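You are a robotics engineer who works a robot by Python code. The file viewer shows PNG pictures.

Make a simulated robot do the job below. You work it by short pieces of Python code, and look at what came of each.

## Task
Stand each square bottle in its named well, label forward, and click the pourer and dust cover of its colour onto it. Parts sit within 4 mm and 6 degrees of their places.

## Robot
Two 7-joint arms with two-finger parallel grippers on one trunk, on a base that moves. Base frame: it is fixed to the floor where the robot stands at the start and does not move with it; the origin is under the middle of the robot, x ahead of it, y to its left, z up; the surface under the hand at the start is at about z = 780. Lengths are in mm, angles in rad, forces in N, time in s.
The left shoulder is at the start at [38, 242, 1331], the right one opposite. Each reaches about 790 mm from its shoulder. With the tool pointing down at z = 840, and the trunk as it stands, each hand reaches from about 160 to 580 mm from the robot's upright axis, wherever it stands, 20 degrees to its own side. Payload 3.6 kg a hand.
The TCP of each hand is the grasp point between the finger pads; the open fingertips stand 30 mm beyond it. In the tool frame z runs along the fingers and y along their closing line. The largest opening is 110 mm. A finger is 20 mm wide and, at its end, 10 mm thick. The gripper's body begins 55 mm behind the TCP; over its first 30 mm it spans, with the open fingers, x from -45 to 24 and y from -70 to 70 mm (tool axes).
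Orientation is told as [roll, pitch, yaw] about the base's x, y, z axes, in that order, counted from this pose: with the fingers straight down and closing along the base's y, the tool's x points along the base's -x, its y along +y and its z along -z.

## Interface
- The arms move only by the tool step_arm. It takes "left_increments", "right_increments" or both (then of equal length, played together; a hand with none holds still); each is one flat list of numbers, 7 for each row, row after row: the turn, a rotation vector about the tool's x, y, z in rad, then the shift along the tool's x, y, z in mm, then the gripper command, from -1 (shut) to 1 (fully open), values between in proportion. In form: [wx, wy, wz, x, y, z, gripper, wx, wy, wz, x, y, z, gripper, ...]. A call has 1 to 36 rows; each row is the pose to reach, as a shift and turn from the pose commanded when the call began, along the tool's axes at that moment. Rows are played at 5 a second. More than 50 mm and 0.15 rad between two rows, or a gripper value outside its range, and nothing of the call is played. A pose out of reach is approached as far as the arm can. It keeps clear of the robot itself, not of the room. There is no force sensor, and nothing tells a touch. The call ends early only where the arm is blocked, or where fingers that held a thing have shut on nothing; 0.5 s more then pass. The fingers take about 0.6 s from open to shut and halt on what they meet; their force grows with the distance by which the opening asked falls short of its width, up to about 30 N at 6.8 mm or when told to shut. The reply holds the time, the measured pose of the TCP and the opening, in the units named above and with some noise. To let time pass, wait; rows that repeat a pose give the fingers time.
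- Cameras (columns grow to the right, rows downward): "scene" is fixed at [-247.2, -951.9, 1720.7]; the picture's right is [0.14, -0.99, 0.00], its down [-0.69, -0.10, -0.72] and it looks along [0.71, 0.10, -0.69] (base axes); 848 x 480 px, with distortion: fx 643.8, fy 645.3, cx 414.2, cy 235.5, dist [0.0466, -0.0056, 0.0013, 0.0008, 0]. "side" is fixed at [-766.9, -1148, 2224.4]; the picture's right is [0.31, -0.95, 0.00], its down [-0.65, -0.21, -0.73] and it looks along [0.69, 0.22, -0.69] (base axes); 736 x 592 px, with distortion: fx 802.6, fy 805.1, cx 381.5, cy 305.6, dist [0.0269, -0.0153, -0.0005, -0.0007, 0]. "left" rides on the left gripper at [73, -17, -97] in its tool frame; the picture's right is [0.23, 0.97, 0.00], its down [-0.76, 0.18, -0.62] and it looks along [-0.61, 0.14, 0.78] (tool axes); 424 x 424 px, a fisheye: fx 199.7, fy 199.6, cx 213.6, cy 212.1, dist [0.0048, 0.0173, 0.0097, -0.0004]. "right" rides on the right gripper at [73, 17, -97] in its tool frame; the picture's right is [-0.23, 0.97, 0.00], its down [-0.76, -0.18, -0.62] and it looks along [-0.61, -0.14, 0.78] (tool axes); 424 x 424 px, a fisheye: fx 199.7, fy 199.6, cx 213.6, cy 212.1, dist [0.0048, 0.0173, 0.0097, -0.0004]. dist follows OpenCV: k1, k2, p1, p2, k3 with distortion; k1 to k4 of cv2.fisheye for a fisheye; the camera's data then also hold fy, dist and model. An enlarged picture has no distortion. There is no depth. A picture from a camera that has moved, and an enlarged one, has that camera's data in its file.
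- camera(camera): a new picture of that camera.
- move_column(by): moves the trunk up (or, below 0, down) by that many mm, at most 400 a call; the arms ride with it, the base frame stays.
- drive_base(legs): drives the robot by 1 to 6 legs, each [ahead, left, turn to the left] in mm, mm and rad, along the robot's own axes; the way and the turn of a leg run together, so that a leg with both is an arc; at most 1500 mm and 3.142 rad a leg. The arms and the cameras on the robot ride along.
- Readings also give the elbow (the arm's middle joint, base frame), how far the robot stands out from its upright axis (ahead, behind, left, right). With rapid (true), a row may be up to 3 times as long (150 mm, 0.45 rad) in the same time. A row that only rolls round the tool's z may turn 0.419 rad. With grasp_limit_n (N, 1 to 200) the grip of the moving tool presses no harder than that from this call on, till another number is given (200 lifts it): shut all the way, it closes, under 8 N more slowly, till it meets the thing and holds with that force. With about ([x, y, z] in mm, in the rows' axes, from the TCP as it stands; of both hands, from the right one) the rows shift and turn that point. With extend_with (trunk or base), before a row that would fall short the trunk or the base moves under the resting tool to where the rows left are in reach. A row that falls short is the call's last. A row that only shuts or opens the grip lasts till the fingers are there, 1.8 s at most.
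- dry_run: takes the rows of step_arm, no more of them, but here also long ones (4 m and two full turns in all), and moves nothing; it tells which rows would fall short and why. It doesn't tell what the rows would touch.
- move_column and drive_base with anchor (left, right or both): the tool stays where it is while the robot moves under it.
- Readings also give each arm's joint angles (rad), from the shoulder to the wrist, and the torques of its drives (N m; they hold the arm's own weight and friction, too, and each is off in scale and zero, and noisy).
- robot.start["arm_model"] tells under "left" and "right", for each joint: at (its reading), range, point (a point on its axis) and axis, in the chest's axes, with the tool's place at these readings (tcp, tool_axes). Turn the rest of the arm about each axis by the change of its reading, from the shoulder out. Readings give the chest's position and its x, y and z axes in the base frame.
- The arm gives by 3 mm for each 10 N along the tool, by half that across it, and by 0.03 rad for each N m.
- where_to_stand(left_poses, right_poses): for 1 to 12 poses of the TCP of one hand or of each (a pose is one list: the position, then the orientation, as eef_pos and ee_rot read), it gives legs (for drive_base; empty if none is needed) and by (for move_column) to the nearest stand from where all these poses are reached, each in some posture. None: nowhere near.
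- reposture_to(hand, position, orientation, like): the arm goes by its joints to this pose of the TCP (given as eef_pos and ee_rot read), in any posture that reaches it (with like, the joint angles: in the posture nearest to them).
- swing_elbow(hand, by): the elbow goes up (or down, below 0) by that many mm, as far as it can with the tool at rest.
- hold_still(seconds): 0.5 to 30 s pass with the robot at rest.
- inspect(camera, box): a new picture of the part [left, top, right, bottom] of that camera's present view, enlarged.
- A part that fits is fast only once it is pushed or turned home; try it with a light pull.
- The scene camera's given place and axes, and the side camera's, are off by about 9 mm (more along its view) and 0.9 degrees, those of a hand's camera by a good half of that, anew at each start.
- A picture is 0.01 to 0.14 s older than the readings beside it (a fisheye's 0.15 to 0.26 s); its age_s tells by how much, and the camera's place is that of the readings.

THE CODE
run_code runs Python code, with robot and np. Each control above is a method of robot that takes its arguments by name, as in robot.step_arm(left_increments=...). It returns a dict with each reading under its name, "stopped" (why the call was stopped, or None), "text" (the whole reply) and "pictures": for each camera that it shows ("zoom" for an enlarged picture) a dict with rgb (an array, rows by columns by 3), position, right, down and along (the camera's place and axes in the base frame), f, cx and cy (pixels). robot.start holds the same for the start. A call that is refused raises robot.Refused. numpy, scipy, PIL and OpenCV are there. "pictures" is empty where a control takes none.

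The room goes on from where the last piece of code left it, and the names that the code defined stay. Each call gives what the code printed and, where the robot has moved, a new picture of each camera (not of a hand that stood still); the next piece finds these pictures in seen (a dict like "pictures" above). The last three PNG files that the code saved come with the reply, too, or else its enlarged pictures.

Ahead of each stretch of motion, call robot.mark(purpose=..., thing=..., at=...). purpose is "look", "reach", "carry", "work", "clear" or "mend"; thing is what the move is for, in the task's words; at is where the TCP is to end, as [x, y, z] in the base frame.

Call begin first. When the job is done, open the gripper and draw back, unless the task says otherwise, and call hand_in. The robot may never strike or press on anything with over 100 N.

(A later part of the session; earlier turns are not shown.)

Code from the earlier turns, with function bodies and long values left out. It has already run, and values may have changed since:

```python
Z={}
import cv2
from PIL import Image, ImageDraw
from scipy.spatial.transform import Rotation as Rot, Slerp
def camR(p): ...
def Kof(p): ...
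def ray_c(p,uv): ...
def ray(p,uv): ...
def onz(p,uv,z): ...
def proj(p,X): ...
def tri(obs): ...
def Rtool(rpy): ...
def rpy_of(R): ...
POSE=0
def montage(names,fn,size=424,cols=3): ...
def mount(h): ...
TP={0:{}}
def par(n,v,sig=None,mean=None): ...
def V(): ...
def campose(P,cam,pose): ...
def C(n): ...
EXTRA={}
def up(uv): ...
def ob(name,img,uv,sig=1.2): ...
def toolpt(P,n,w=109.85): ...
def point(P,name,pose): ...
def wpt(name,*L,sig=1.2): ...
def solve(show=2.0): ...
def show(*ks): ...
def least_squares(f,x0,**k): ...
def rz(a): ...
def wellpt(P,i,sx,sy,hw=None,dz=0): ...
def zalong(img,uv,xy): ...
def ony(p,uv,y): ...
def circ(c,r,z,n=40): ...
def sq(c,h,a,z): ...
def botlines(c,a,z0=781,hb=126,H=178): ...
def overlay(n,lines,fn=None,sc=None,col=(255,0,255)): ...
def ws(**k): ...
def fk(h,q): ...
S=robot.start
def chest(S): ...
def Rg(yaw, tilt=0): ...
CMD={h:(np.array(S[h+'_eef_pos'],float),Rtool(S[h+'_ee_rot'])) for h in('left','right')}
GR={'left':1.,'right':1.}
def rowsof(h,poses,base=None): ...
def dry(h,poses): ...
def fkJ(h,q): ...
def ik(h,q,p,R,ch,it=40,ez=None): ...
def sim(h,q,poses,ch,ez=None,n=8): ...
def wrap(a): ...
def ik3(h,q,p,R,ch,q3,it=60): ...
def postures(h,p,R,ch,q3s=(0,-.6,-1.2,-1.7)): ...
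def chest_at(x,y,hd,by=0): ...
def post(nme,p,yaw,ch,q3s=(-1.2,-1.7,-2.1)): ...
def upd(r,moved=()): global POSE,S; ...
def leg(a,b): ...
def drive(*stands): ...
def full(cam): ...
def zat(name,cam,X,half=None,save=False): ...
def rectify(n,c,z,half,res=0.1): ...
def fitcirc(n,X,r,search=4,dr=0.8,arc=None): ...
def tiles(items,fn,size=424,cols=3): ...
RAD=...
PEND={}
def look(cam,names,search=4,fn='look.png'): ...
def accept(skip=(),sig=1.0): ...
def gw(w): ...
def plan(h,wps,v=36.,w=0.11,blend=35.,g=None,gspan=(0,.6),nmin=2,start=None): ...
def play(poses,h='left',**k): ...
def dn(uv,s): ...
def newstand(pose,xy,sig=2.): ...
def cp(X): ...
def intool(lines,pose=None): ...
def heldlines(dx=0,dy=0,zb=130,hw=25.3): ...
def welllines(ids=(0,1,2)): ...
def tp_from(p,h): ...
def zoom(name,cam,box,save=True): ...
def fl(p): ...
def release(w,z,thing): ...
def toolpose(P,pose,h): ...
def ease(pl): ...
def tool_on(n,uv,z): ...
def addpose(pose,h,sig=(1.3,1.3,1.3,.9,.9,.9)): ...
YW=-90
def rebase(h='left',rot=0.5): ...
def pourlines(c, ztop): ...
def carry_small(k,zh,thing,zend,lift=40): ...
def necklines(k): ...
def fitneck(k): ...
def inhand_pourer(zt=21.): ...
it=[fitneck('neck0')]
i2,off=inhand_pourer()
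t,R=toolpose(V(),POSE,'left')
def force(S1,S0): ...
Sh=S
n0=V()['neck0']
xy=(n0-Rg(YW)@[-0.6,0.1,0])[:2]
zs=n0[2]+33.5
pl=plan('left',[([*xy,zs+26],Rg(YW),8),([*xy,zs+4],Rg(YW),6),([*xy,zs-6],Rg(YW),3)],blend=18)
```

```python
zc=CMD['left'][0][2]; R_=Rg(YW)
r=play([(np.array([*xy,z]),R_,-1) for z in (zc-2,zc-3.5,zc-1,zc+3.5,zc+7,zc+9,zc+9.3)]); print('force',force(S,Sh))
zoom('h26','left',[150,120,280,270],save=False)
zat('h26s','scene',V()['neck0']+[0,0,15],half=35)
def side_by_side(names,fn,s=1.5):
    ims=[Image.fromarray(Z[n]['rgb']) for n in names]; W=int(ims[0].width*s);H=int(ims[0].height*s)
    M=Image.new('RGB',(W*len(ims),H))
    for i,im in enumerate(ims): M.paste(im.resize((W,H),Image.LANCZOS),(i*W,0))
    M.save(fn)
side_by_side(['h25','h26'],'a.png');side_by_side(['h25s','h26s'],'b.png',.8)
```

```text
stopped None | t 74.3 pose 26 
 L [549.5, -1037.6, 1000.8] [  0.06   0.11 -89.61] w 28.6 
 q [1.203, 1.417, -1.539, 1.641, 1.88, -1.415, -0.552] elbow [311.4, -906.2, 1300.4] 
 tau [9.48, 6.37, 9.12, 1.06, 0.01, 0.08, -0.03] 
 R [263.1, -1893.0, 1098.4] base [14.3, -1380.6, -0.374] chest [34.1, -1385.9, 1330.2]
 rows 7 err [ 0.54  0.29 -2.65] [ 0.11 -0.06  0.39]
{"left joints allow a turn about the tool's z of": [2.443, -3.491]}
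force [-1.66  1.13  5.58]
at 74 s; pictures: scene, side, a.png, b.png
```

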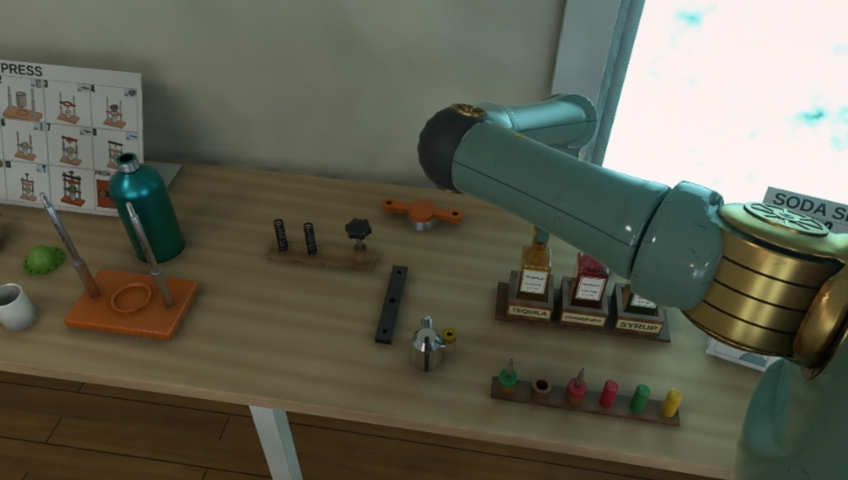

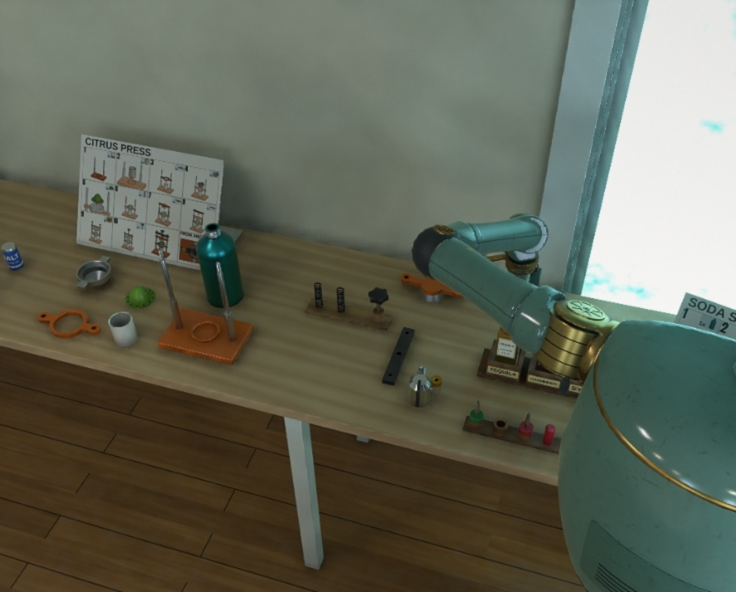

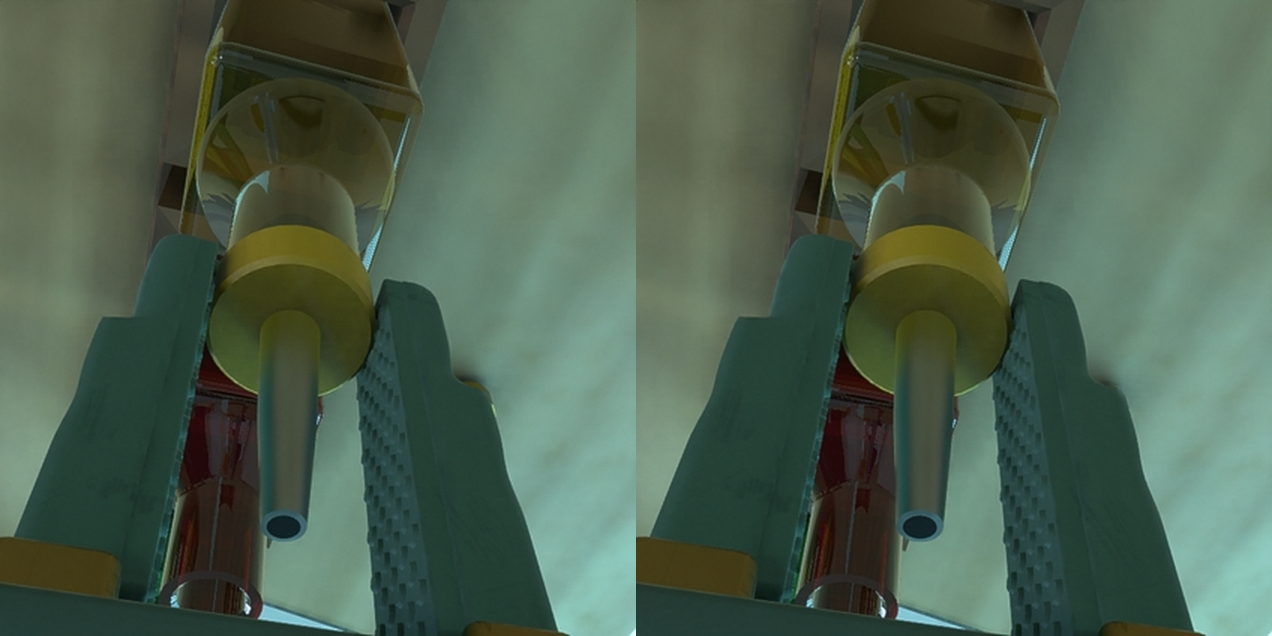

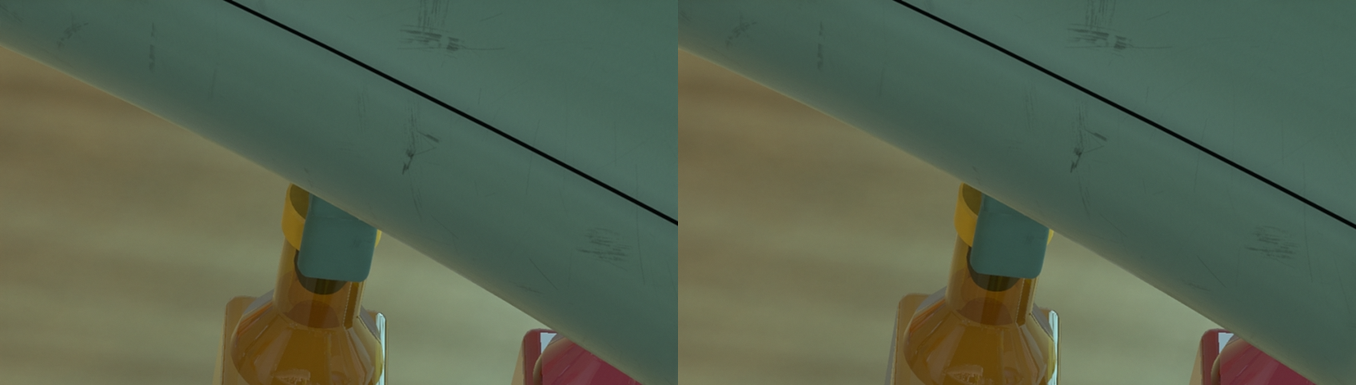

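```python
def setdown_release(zs,zup,thing,w=50):
    p0,Rc=CMD['left']; xy=p0[:2]
    robot.mark(purpose='clear',thing=thing,at=fl([*xy,zup]))
    z1=zs-3.; rows=[(np.array([*xy,(p0[2]+z1)/2]),Rc,-1),(np.array([*xy,z1]),Rc,-1),(np.array([*xy,z1]),Rc,gw(w))]
    GR['left']=gw(w)
    return play(rows+ease(plan('left',[([*xy,zup],Rc,28)],blend=25,start=(np.array([*xy,z1]),Rc))))
def goto_part(k,zh,thing,zend,w=50):
    X=V()[k]; p0=CMD['left'][0]
    pl=ease(plan('left',[([p0[0]-75,p0[1]+(X[1]-p0[1])*.3,p0[2]+2],Rg(YW)),([X[0]+6,X[1],zh+70],Rg(YW)),([X[0],X[1],zh+34],Rg(YW),28),([X[0],X[1],zh+6],Rg(YW),20),([X[0],X[1],zh],Rg(YW),7)],blend=28,g=gw(w),gspan=(.3,1)))
    t=dry('left',pl); print(t)
    robot.mark(purpose='reach',thing=thing,at=fl([X[0],X[1],zend]))
    if t.startswith('every'): return play(pl)
    raise Exception(t)
r=setdown_release(zs,1066,'yellow pourer')
par('tip0',V()['neck0']+[0,0,57],30); RAD['tip0']=2.2
look('left',['tip0','gold','oh4','gtip','rtip'],search=3); accept(sig=.8)
zat('t27s','scene',V()['neck0']+[0,0,15],half=35,save=True)
r=goto_part('rtip',864,'red pourer',842)
look('left',['rtip','gtip'],search=3,fn='look2.png'); accept(sig=1.2); solve(); show('tip0','rtip'); print(toolpose(V(),POSE,'left')[0])
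```

```text
stopped None | t 76.3 pose 27 
 L [548.3, -1037.6, 1064.1] [  0.11   0.   -89.61] w 49.5 
 q [1.293, 1.478, -1.456, 1.721, 1.998, -1.635, -0.459] elbow [299.1, -903.0, 1315.4] 
 tau [7.98, 3.96, 8.5, 0.31, 0.03, 0.07, -0.07] 
 R [262.8, -1893.1, 1098.1] base [14.3, -1380.6, -0.374] chest [33.8, -1386.0, 1330.3]
 rows 8 err [-0.66  0.29 -1.9 ] [ 0.   -0.11  0.39]
{"left joints allow a turn about the tool's z of": [2.443, -3.491]}
tip0_left27 shift [-0.71  0.77] r 2.21
gold_left27 shift [-0.9   0.28] r 5.28
oh4_left27 shift [1.23 0.45] r 6.62
gtip_left27 shift [-1.27 -0.05] r 2.16
rtip_left27 shift [-1.46 -0.8 ] r 2.17
every row is in reach
stopped None | t 79.2 pose 28 
 L [357.6, -1118.2, 861.6] [  0.06   0.11 -89.61] w 49.5 
 q [0.894, 1.326, -1.852, 2.07, 1.058, -1.012, 0.148] elbow [310.7, -915.8, 1252.9] 
 tau [5.32, 7.26, 4.97, 3.36, -0.09, 0.11, -0.03] 
 R [262.8, -1893.2, 1098.1] base [14.3, -1380.6, -0.374] chest [33.9, -1386.1, 1329.7]
 rows 14 err [-0.88 -0.98 -2.4 ] [ 0.11 -0.06  0.39]
{"left joints allow a turn about the tool's z of": [3.316, -2.793]}
rtip_left28 shift [-0.14 -0.1 ] r 2.18
gtip_left28 shift [-0.08 -0.41] r 2.18
rms 0.2948849742721684 n 252
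tip0 [  548.52 -1037.33  1022.95] +- [ 2.93 14.41 26.16]
rtip [  358.38 -1117.27   866.77] +- [0.43 0.42 1.24]
[  358.27 -1118.1    862.58]
at 79 s; pictures: scene, left, side, look.png, t27s.png, look2.png
```

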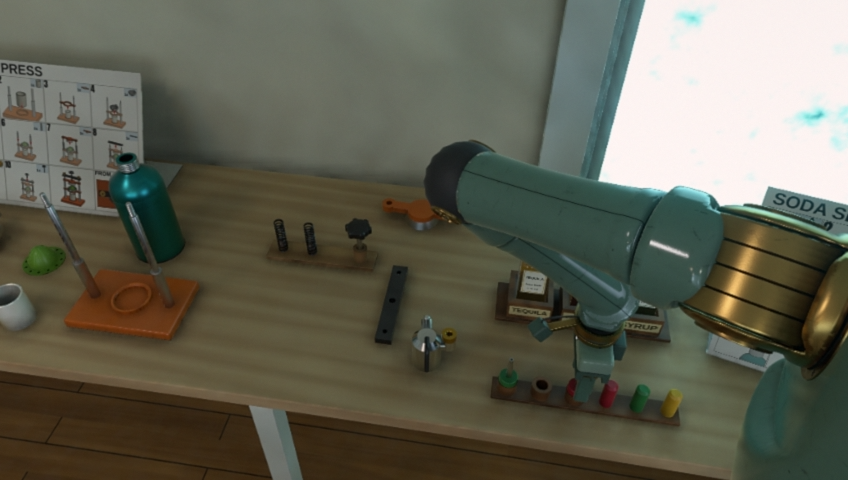

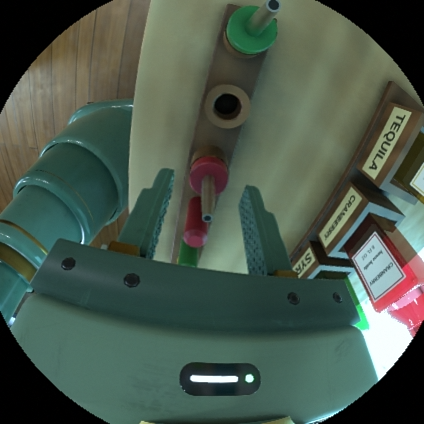

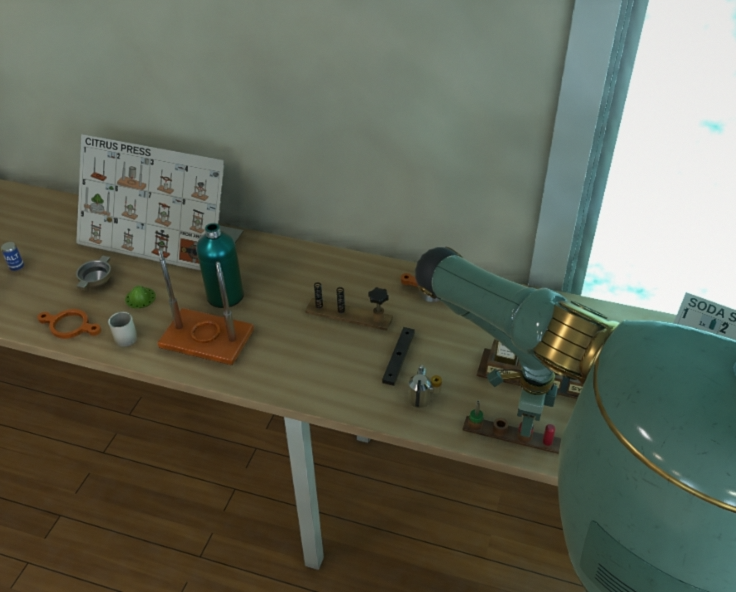

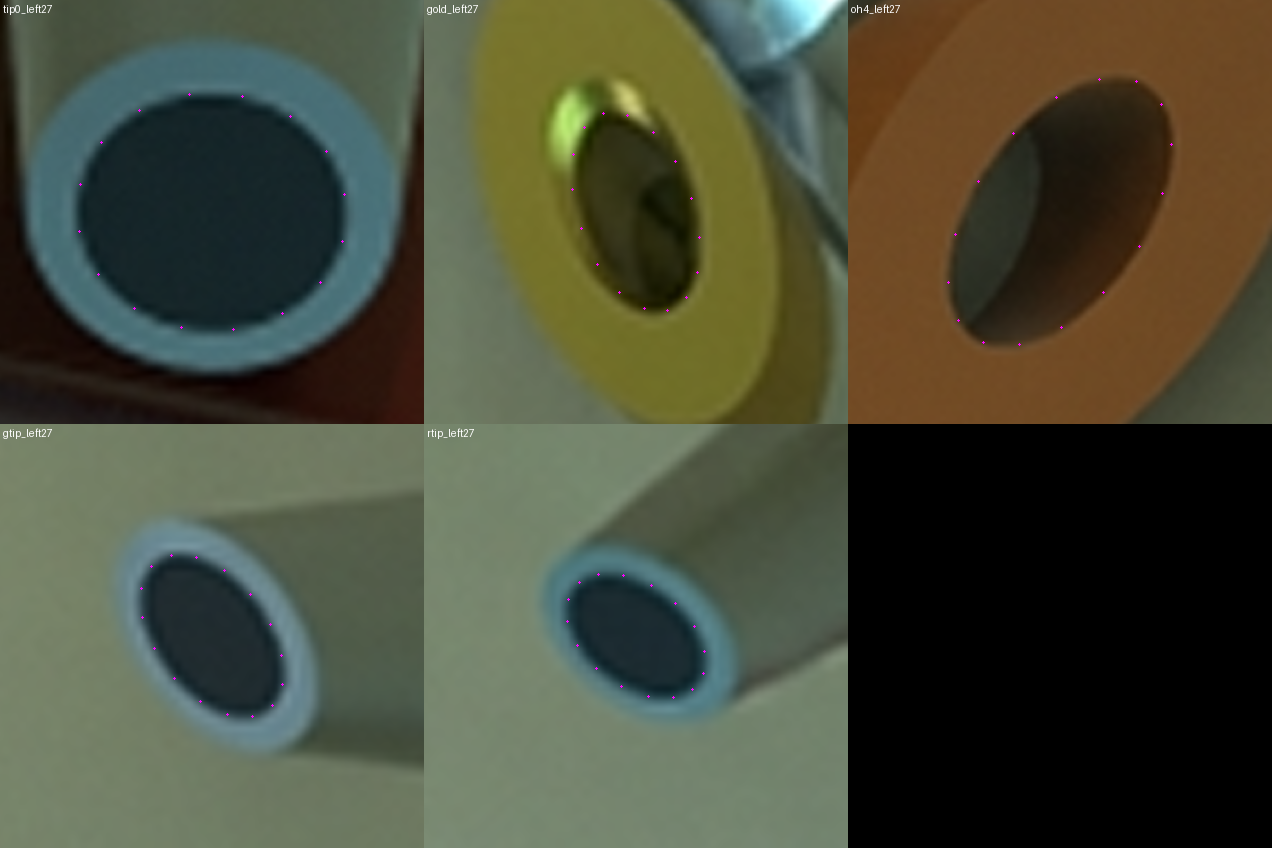

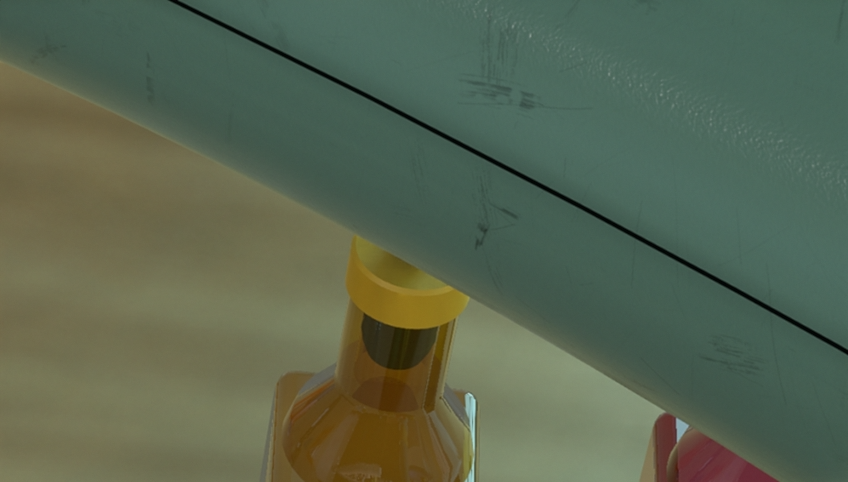

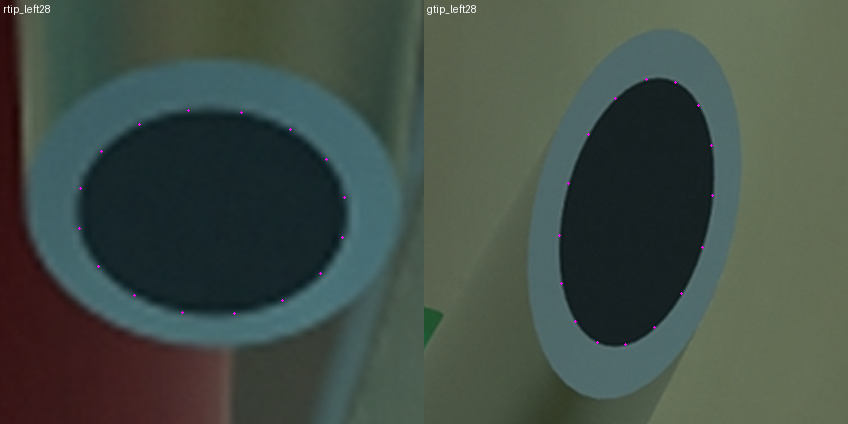

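```python
EXTRA['tipz']=lambda P:np.array([P[k][2]-P['neck'+k[3]][2]-57 for k in P if k.startswith('tip')])/0.4
def rebase(h='left',rot=0.5):
    t,R=toolpose(V(),POSE,h); Rc=CMD[h][1]; t=t.copy()
    t[2]=(t[2]+S['left_eef_pos'][2]+TP[POSE][h][0][2])/3
    CMD[h]=(t,Rot.from_rotvec(rot*Rot.from_matrix(R@Rc.T).as_rotvec()).as_matrix()@Rc)
def grip(k,z):
    rebase(); X=V()[k]; tgt=np.array([X[0],X[1],z])
    pl=plan('left',[(tgt,Rg(YW),12)],blend=20); pl.append((tgt,Rg(YW),-1)); return play(pl)
r=grip('rtip',842.5); zg=r['left_eef_pos'][2]
if 27.5<r['left_gripper_width']<29.7:
    r=carry_small('neck1',1030,'red pourer',1000)
    zoom('h30','left',[150,120,280,270],save=False); overlay('h30',intool(pourlines((0,0),20.5))+necklines('neck1'),sc=2.5)
    it=[fitneck('neck1')]; i2,off=inhand_pourer(); tiles(it+i2,'fit.png')
    look('left',['tip0','oh4','gtip','rcov','ycov'],search=3); accept(sig=.8); solve(); show('neck1','tp%dleft'%POSE)
    t,R=toolpose(V(),POSE,'left'); print(t,np.degrees(rpy_of(R)),'neck in tool',R.T@(V()['neck1']-t))
```

```text
stopped None | t 81.1 pose 29 
 L [357.7, -1116.3, 844.1] [ -0.11  -0.06 -90.01] w 28.5 
 q [0.862, 1.283, -1.857, 2.007, 1.025, -0.965, 0.138] elbow [315.3, -924.0, 1244.0] 
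 tau [5.86, 6.92, 4.85, 3.05, -0.05, 0.13, -0.05] 
 R [262.7, -1893.2, 1098.1] base [14.3, -1380.6, -0.374] chest [33.9, -1386.0, 1329.7]
 rows 4 err [-0.68  0.97  1.6 ] [-0.06  0.11 -0.01]
{"left joints allow a turn about the tool's z of": [3.316, -2.967]}
every row is in reach
stopped None | t 84.2 pose 30 
 L [550.1, -1132.6, 1031.9] [ -0.11  -0.06 -90.07] w 28.5 
 q [1.304, 1.272, -1.532, 1.761, 1.899, -1.588, -0.229] elbow [349.4, -937.3, 1295.8] 
 tau [9.85, 3.87, 8.64, 1.39, -0.13, 0.17, -0.07] 
 R [262.8, -1893.2, 1098.1] base [14.3, -1380.6, -0.374] chest [33.8, -1386.0, 1330.6]
 rows 15 err [0.8  0.26 1.9 ] [-0.06  0.11 -0.07]
{"left joints allow a turn about the tool's z of": [2.793, -3.142]}
neck1 shift [-0.64  0.4 ] r 13.49
  tip [ -0.81  -0.18 -24.  ] r 2.22
  col [-1.06  0.21 22.  ] r 15.13
  if upright: collar top at 21.6 [array([ -1.42,  -0.07, -23.44]), array([-1.42,  0.28, 22.56])]
tip0_left30 shift [-0.69  0.62] r 2.19
oh4_left30 shift [-0.19 -0.13] r 6.54
gtip_left30 shift [-0.07  0.6 ] r 1.93
rcov_left30 shift [-0.54  0.74] r 7.01
ycov_left30 shift [-0.41  0.88] r 6.98
rms 0.2936075408232704 n 258
neck1 [  549.26 -1132.87   966.77] +- [0.43 0.46 1.25]
tp30left [-0.33  0.11  0.7   0.55 -0.25  0.3 ] +- [1.13 1.09 0.99 0.37 0.42 0.45]
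[  549.67 -1133.15  1031.48] [ -0.08   0.01 -90.18] neck in tool [ 0.27 -0.33 64.71]
at 84 s; pictures: scene, left, side, ov_h30.png, fit.png, look.png
```

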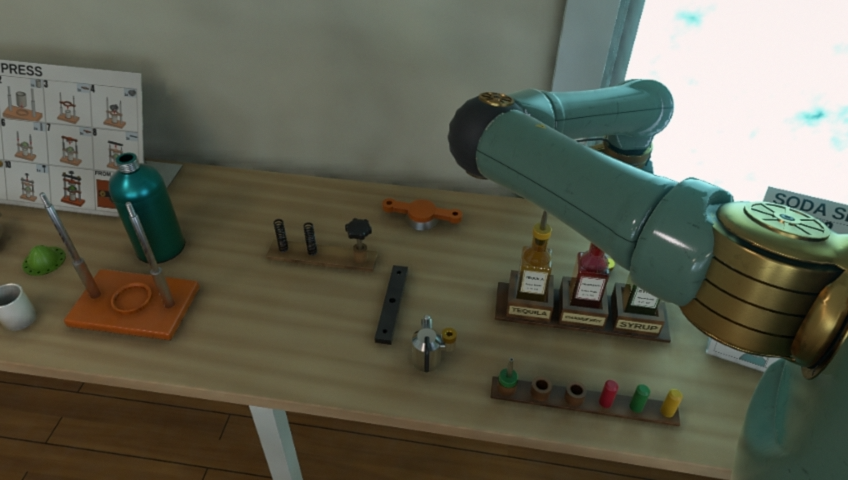

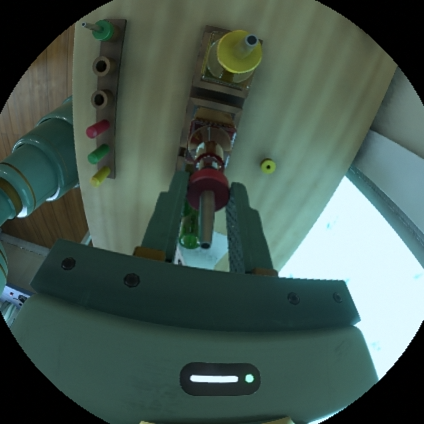

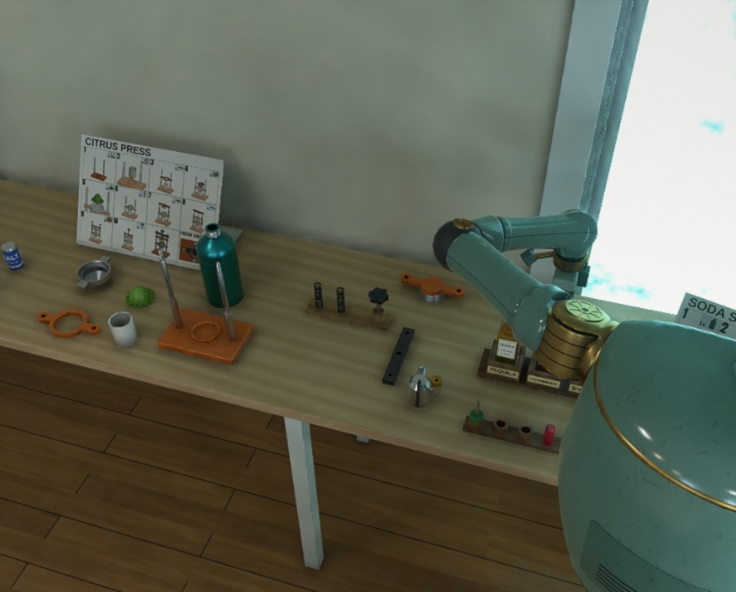

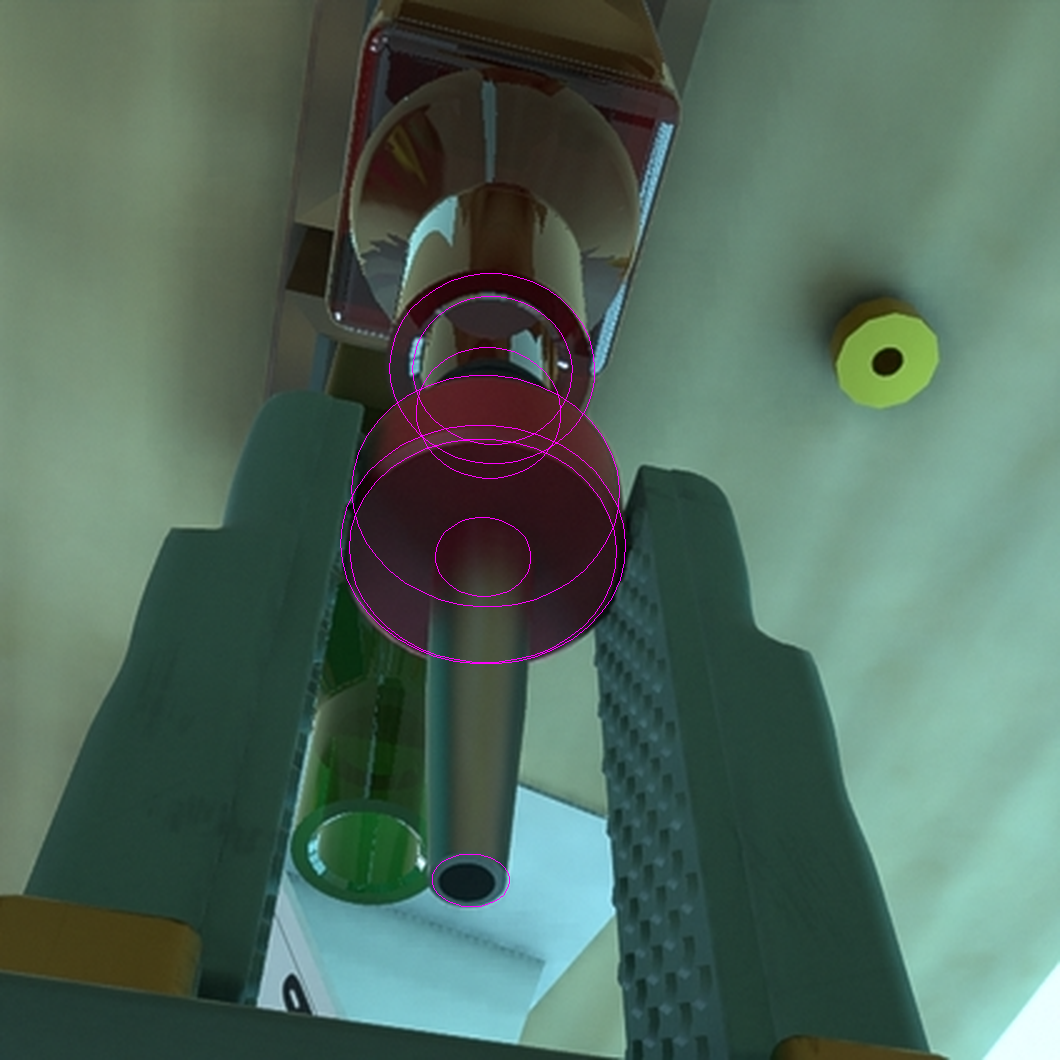

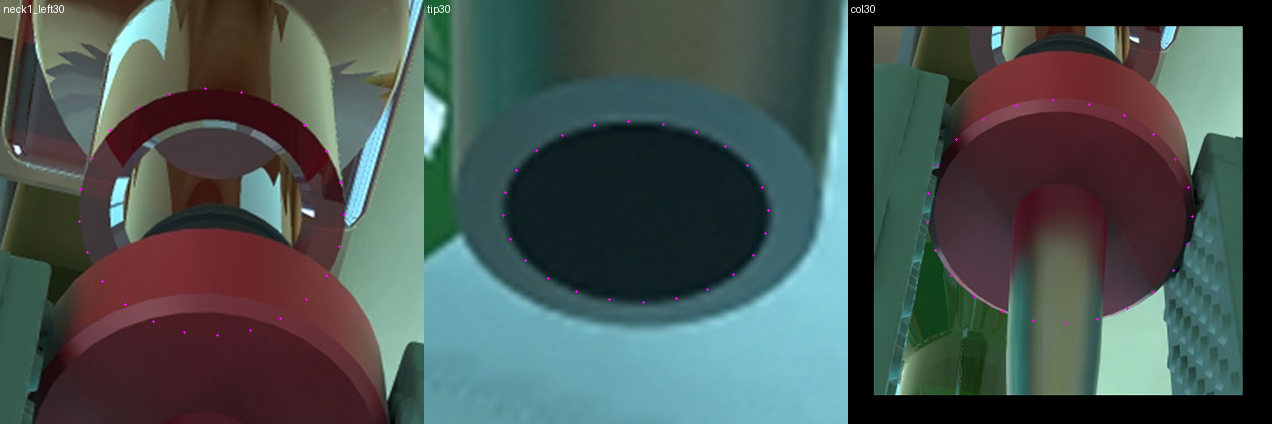

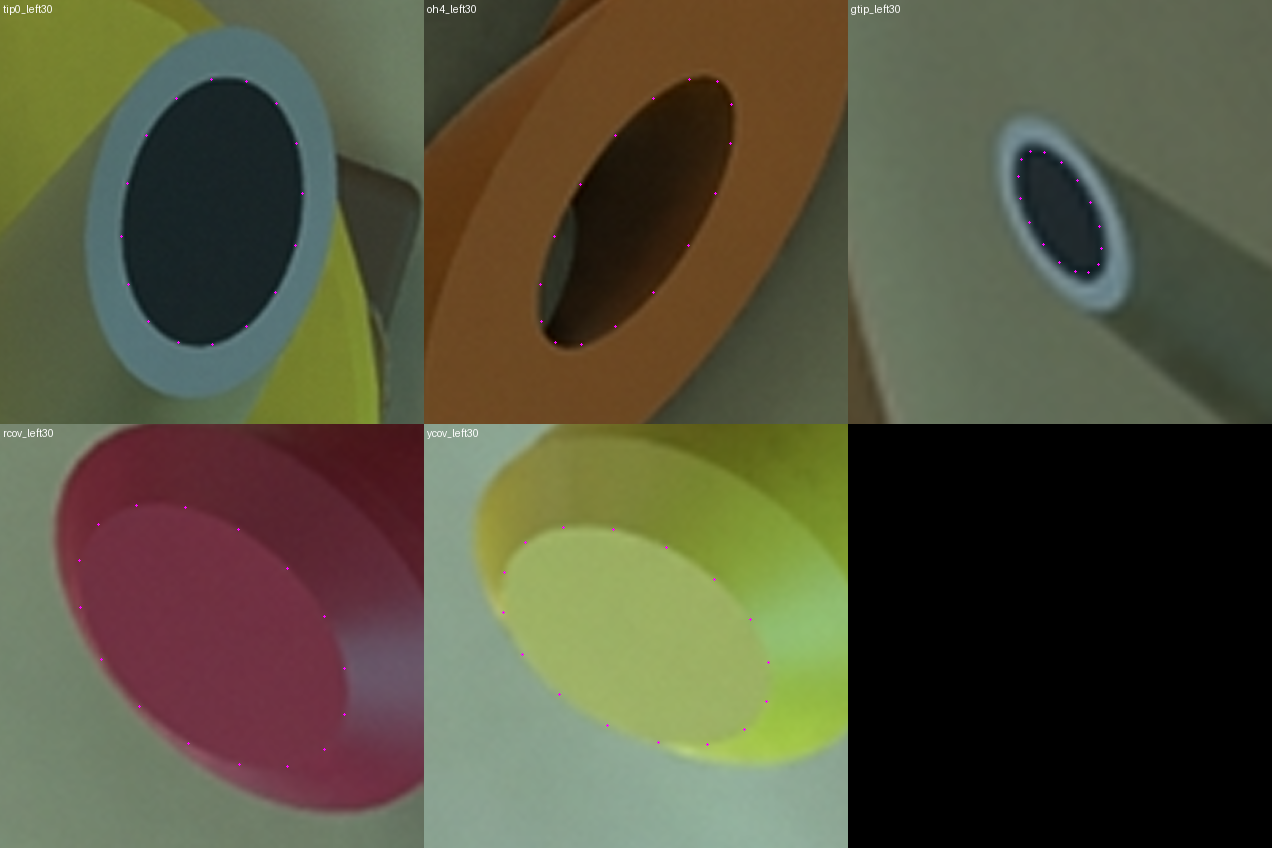

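```python
def press_pull(k,off,zs,thing,over=9,enter=24,pull=4.):
    global Sh
    rebase(); Sh=S; R_=Rg(YW); xy=(V()[k]-R_@[off[0],off[1],0])[:2]
    robot.mark(purpose='work',thing=thing,at=fl([*xy,zs]))
    r=play(plan('left',[([*xy,zs+enter],R_,6),([*xy,zs+4],R_,7),([*xy,zs-over],R_,3.5)],blend=18))
    zp=r['left_eef_pos'][2]; print('seat z',zs,'force',force(S,Sh))
    a='pa%d'%POSE; zoom(a,'left',[150,100,280,270],save=False); zat(a+'s','scene',V()[k]*[1,1,0]+[0,0,900],half=40)
    if zp>zs+2 or r['stopped']:
        side_by_side([a],'a.png',2); print('NOT HOME'); return False
    r=play([(np.array([*xy,z]),R_,-1) for z in (zs-over*.65,zs-1,zs+pull*.7,zs+pull-.2,zs+pull)]); print('force',force(S,Sh))
    b='pb%d'%POSE; zoom(b,'left',[150,100,280,270],save=False); zat(b+'s','scene',V()[k]*[1,1,0]+[0,0,900],half=40)
    side_by_side([a,b],'a.png')
    for x,y,fn,s in((a,b,'d1.png',2),(a+'s',b+'s','d2.png',1)):
        ga,gb=[cv2.cvtColor(Z[n]['rgb'],cv2.COLOR_RGB2GRAY).astype(float) for n in(x,y)]
        im=Image.fromarray(np.clip(128+3*(gb-ga),0,255).astype(np.uint8)); im.resize((im.width*s,im.height*s)).save(fn)
    return True
zs=V()['neck1'][2]+33
ok=press_pull('neck1',(-1.2,.3),zs,'red pourer')
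```

```text
stopped None | t 86.1 pose 31 
 L [549.5, -1134.1, 998.5] [  0.17   0.   -89.95] w 28.5 
 q [1.232, 1.241, -1.543, 1.712, 1.826, -1.487, -0.274] elbow [353.5, -945.2, 1282.0] 
 tau [2.71, 3.64, 2.16, 0.68, -0.24, 0.12, -0.1] 
 R [261.9, -1893.1, 1096.0] base [14.2, -1380.6, -0.374] chest [30.9, -1386.8, 1331.0]
 rows 9 err [ 0.54 -2.43  7.73] [ 0.   -0.17  0.05]
{"left joints allow a turn about the tool's z of": [2.618, -3.316]}
seat z 999.7748829734842 force [ -1.85   1.87 -17.82]
stopped None | t 87.2 pose 32 
 L [549.3, -1131.1, 1001.4] [ -0.17  -0.06 -90.18] w 28.5 
 q [1.236, 1.25, -1.538, 1.724, 1.834, -1.501, -0.269] elbow [350.2, -944.5, 1284.0] 
 tau [11.61, 4.35, 9.04, 1.2, -0.12, -0.06, -0.04] 
 R [263.3, -1892.2, 1098.0] base [14.3, -1380.6, -0.374] chest [32.6, -1386.2, 1331.6]
 rows 5 err [ 0.34  0.57 -2.37] [-0.06  0.17 -0.18]
{"left joints allow a turn about the tool's z of": [2.618, -3.316]}
force [0.2  0.73 3.48]
at 87 s; pictures: scene, left, side, a.png, d1.png, d2.png
```

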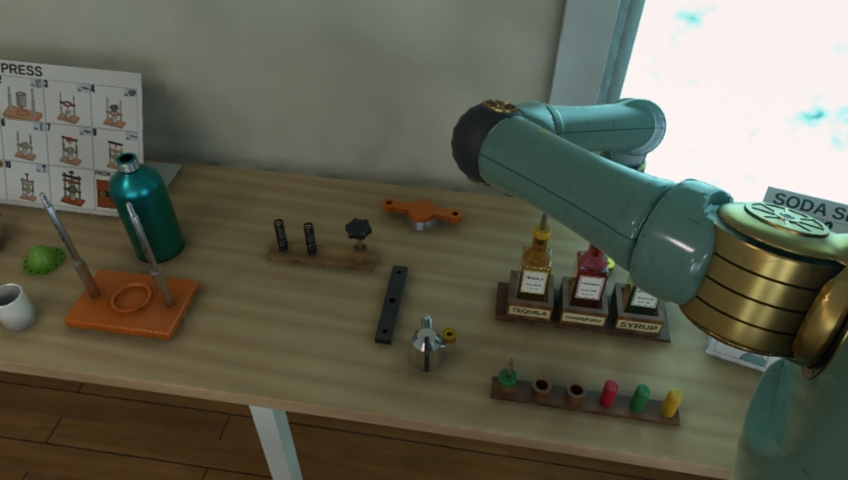

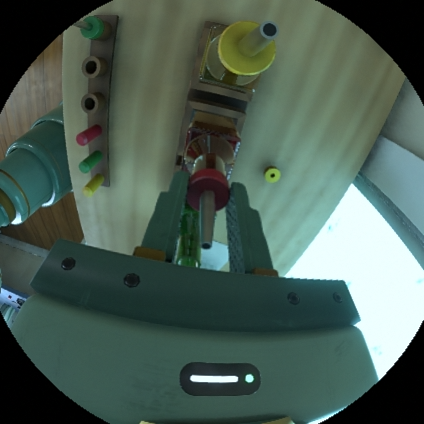

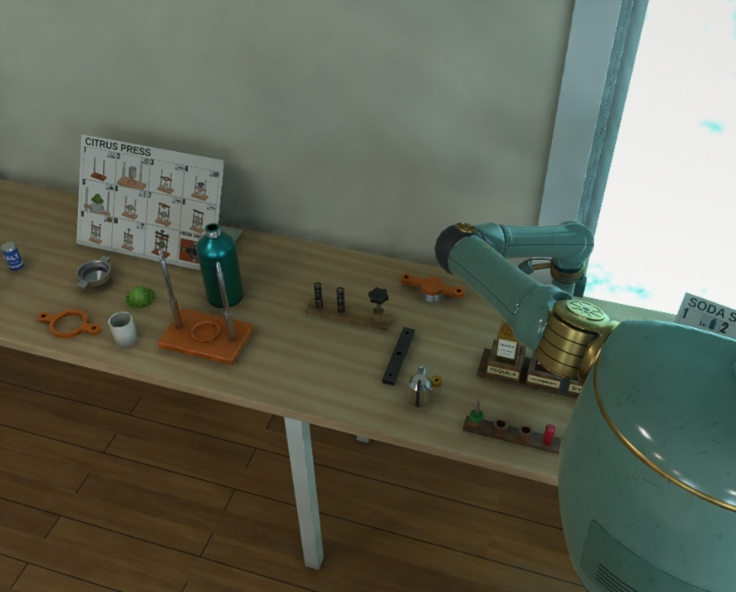

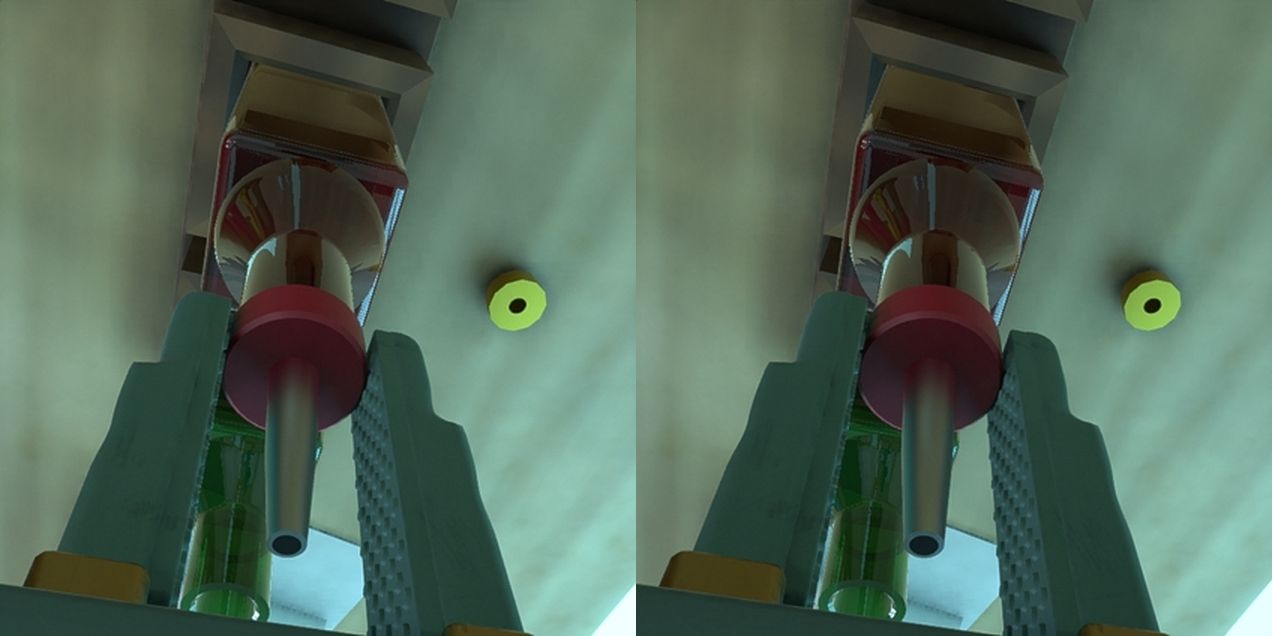

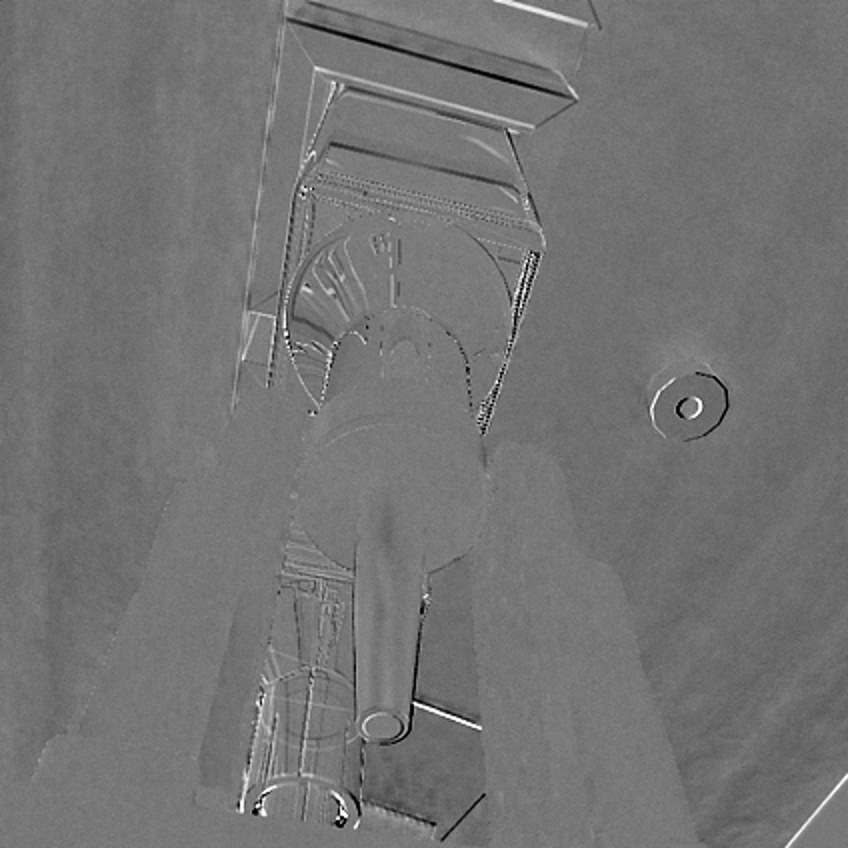

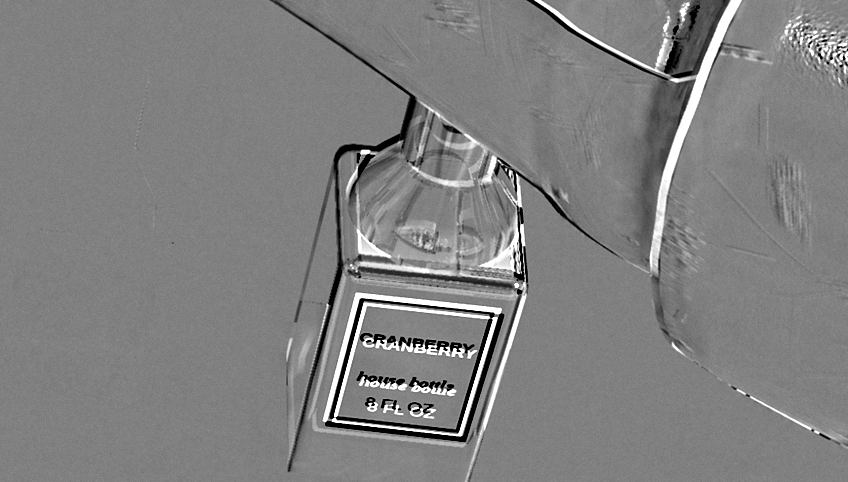

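```python
r=setdown_release(zs,1066,'red pourer')
par('tip1',V()['neck1']+[0,0,57],30); RAD['tip1']=2.2
look('left',['tip1','tip0','oh4','gtip','washer','gcov'],search=3); accept(sig=.8)
r=goto_part('gtip',864,'green pourer',842)
look('left',['gtip'],search=3,fn='look2.png'); accept(sig=1.2); solve(); show('tip0','tip1','gtip'); print(toolpose(V(),POSE,'left')[0])
```

```text
stopped None | t 89.5 pose 33 
 L [548.9, -1132.1, 1065.8] [ -0.11  -0.06 -90.18] w 49.8 
 q [1.347, 1.304, -1.484, 1.803, 1.979, -1.698, -0.183] elbow [342.4, -929.7, 1305.8] 
 tau [9.56, 2.75, 8.59, 0.95, 0.01, 0.15, -0.11] 
 R [263.0, -1892.3, 1097.8] base [14.3, -1380.6, -0.374] chest [32.4, -1386.2, 1331.6]
 rows 8 err [-0.06 -0.43 -0.2 ] [-0.06  0.11 -0.18]
{"left joints allow a turn about the tool's z of": [2.793, -3.142]}
tip1_left33 shift [-0.48  0.61] r 2.19
tip0_left33 shift [-0.33 -0.36] r 2.17
oh4_left33 shift [-0.91 -0.5 ] r 6.48
gtip_left33 shift [-1.09 -0.31] r 1.83
washer_left33 shift [-0.71 -0.73] r 4.29
gcov_left33 shift [-1.39 -0.95] r 7.06
every row is in reach
stopped None | t 92.7 pose 34 
 L [358.3, -1005.4, 863.3] [ -0.11  -0.06 -90.18] w 49.8 
 q [0.965, 1.548, -2.002, 1.939, 1.14, -0.703, -0.302] elbow [267.6, -885.3, 1301.4] 
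 tau [3.04, 7.86, 4.52, 1.82, -0.06, 0.11, -0.02] 
 R [262.9, -1892.2, 1097.8] base [14.3, -1380.6, -0.374] chest [32.5, -1386.3, 1329.4]
 rows 14 err [-0.29  1.71 -0.7 ] [-0.06  0.11 -0.18]
{"left joints allow a turn about the tool's z of": [2.618, -3.142]}
gtip_left34 shift [-0.11  0.09] r 2.19
rms 0.2908673635311955 n 265
tip0 [  548.33 -1037.03  1023.59] +- [0.41 0.44 1.27]
tip1 [  549.17 -1131.56  1023.76] +- [0.44 0.59 1.31]
gtip [  358.53 -1007.11   866.79] +- [0.38 0.38 1.23]
[  357.86 -1006.69   862.55]
at 93 s; pictures: scene, left, side, look.png, look2.png
```

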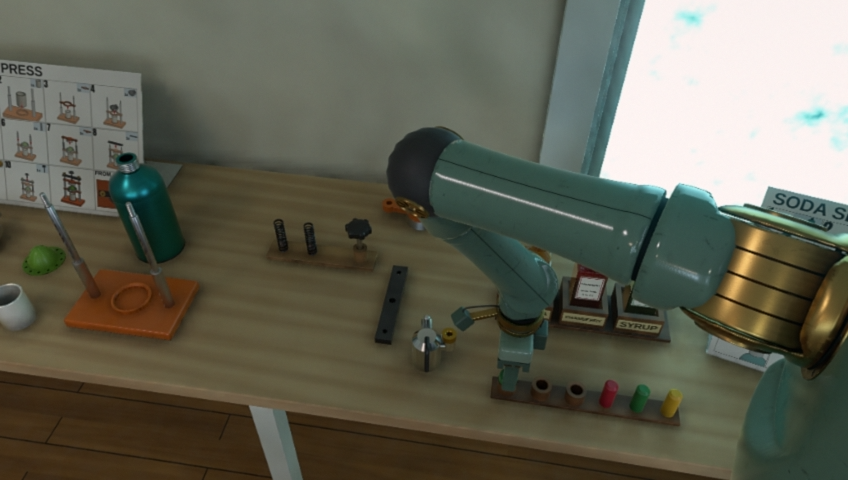

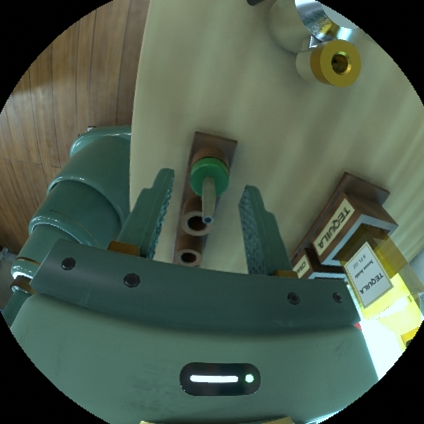

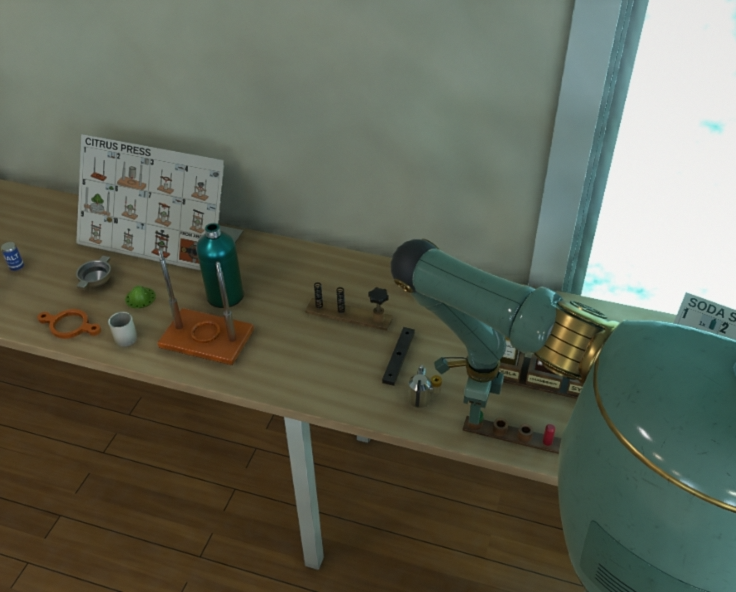

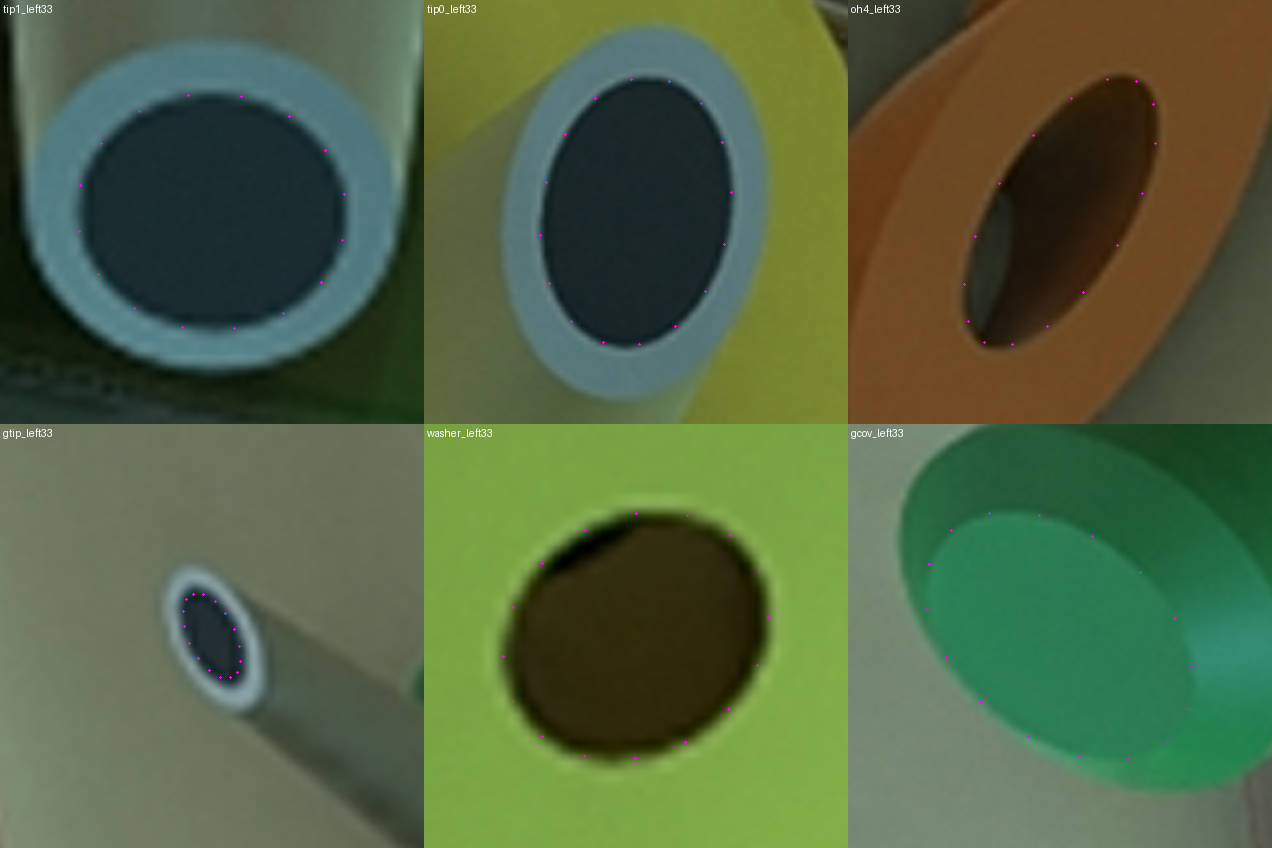

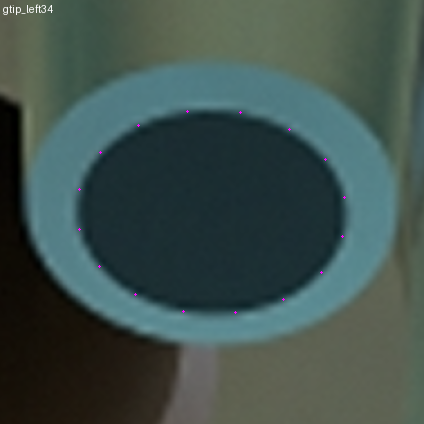

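```python
r=grip('gtip',842.5); zg=r['left_eef_pos'][2]
if 27.5<r['left_gripper_width']<29.7:
    r=carry_small('neck2',1030,'green pourer',1000)
    zoom('h36','left',[150,120,280,270],save=False); overlay('h36',intool(pourlines((0,0),20.5))+necklines('neck2'),sc=2)
    it=[fitneck('neck2')]; i2,off=inhand_pourer(); tiles(it+i2,'fit.png')
    look('left',['tip1','washer','rcov','ycov'],search=3); accept(sig=.8); solve(); show('neck2','tp%dleft'%POSE)
    t,R=toolpose(V(),POSE,'left'); print(t,np.degrees(rpy_of(R)),'neck in tool',R.T@(V()['neck2']-t))
```

```text
stopped None | t 94.5 pose 35 
 L [358.1, -1007.9, 842.9] [  0.17  -0.06 -89.67] w 28.5 
 q [0.927, 1.482, -2.012, 1.874, 1.077, -0.651, -0.248] elbow [277.9, -890.1, 1284.3] 
 tau [3.58, 8.29, 4.25, 1.73, 0.03, 0.16, -0.1] 
 R [262.8, -1892.2, 1097.8] base [14.3, -1380.6, -0.374] chest [32.5, -1386.3, 1329.4]
 rows 4 err [-0.43 -0.79  0.4 ] [-0.06 -0.17  0.33]
{"left joints allow a turn about the tool's z of": [2.793, -3.142]}
every row is in reach
stopped None | t 98.2 pose 36 
 L [550.5, -1229.0, 1029.7] [  0.11   0.06 -89.67] w 28.5 
 q [1.396, 1.045, -1.625, 1.752, 1.888, -1.609, 0.01] elbow [392.7, -993.9, 1288.1] 
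 tau [12.11, 2.07, 8.59, 1.57, -0.13, 0.18, -0.05] 
 R [263.0, -1892.3, 1097.7] base [14.3, -1380.6, -0.374] chest [32.6, -1386.4, 1329.9]
 rows 18 err [ 2.36 -1.35 -0.3 ] [ 0.06 -0.11  0.33]
{"left joints allow a turn about the tool's z of": [2.967, -2.967]}
neck2 shift [-0.14  2.36] r 13.28
  tip [ -1.74   0.63 -24.  ] r 2.24
  col [-1.32  0.36 22.  ] r 15.34
  if upright: collar top at 20.1 [array([ -0.7 ,   0.43, -24.93]), array([-0.7 ,  0.24, 21.07])]
tip1_left36 shift [-0.7   0.03] r 2.13
washer_left36 shift [-1.5   1.18] r 4.25
rcov_left36 shift [0.11 0.95] r 7.34
ycov_left36 shift [0.94 1.6 ] r 6.95
rms 0.29569684153062203 n 270
neck2 [  548.69 -1227.35   966.25] +- [0.46 0.51 1.33]
tp36left [-0.63 -0.55 -0.26  0.38 -0.7   1.64] +- [1.13 0.9  0.93 0.34 0.38 0.43]
[  549.13 -1227.75  1030.09] [  0.11   0.05 -89.8 ] neck in tool [ 0.35 -0.56 63.84]
at 98 s; pictures: scene, left, side, ov_h36.png, fit.png, look.png
```

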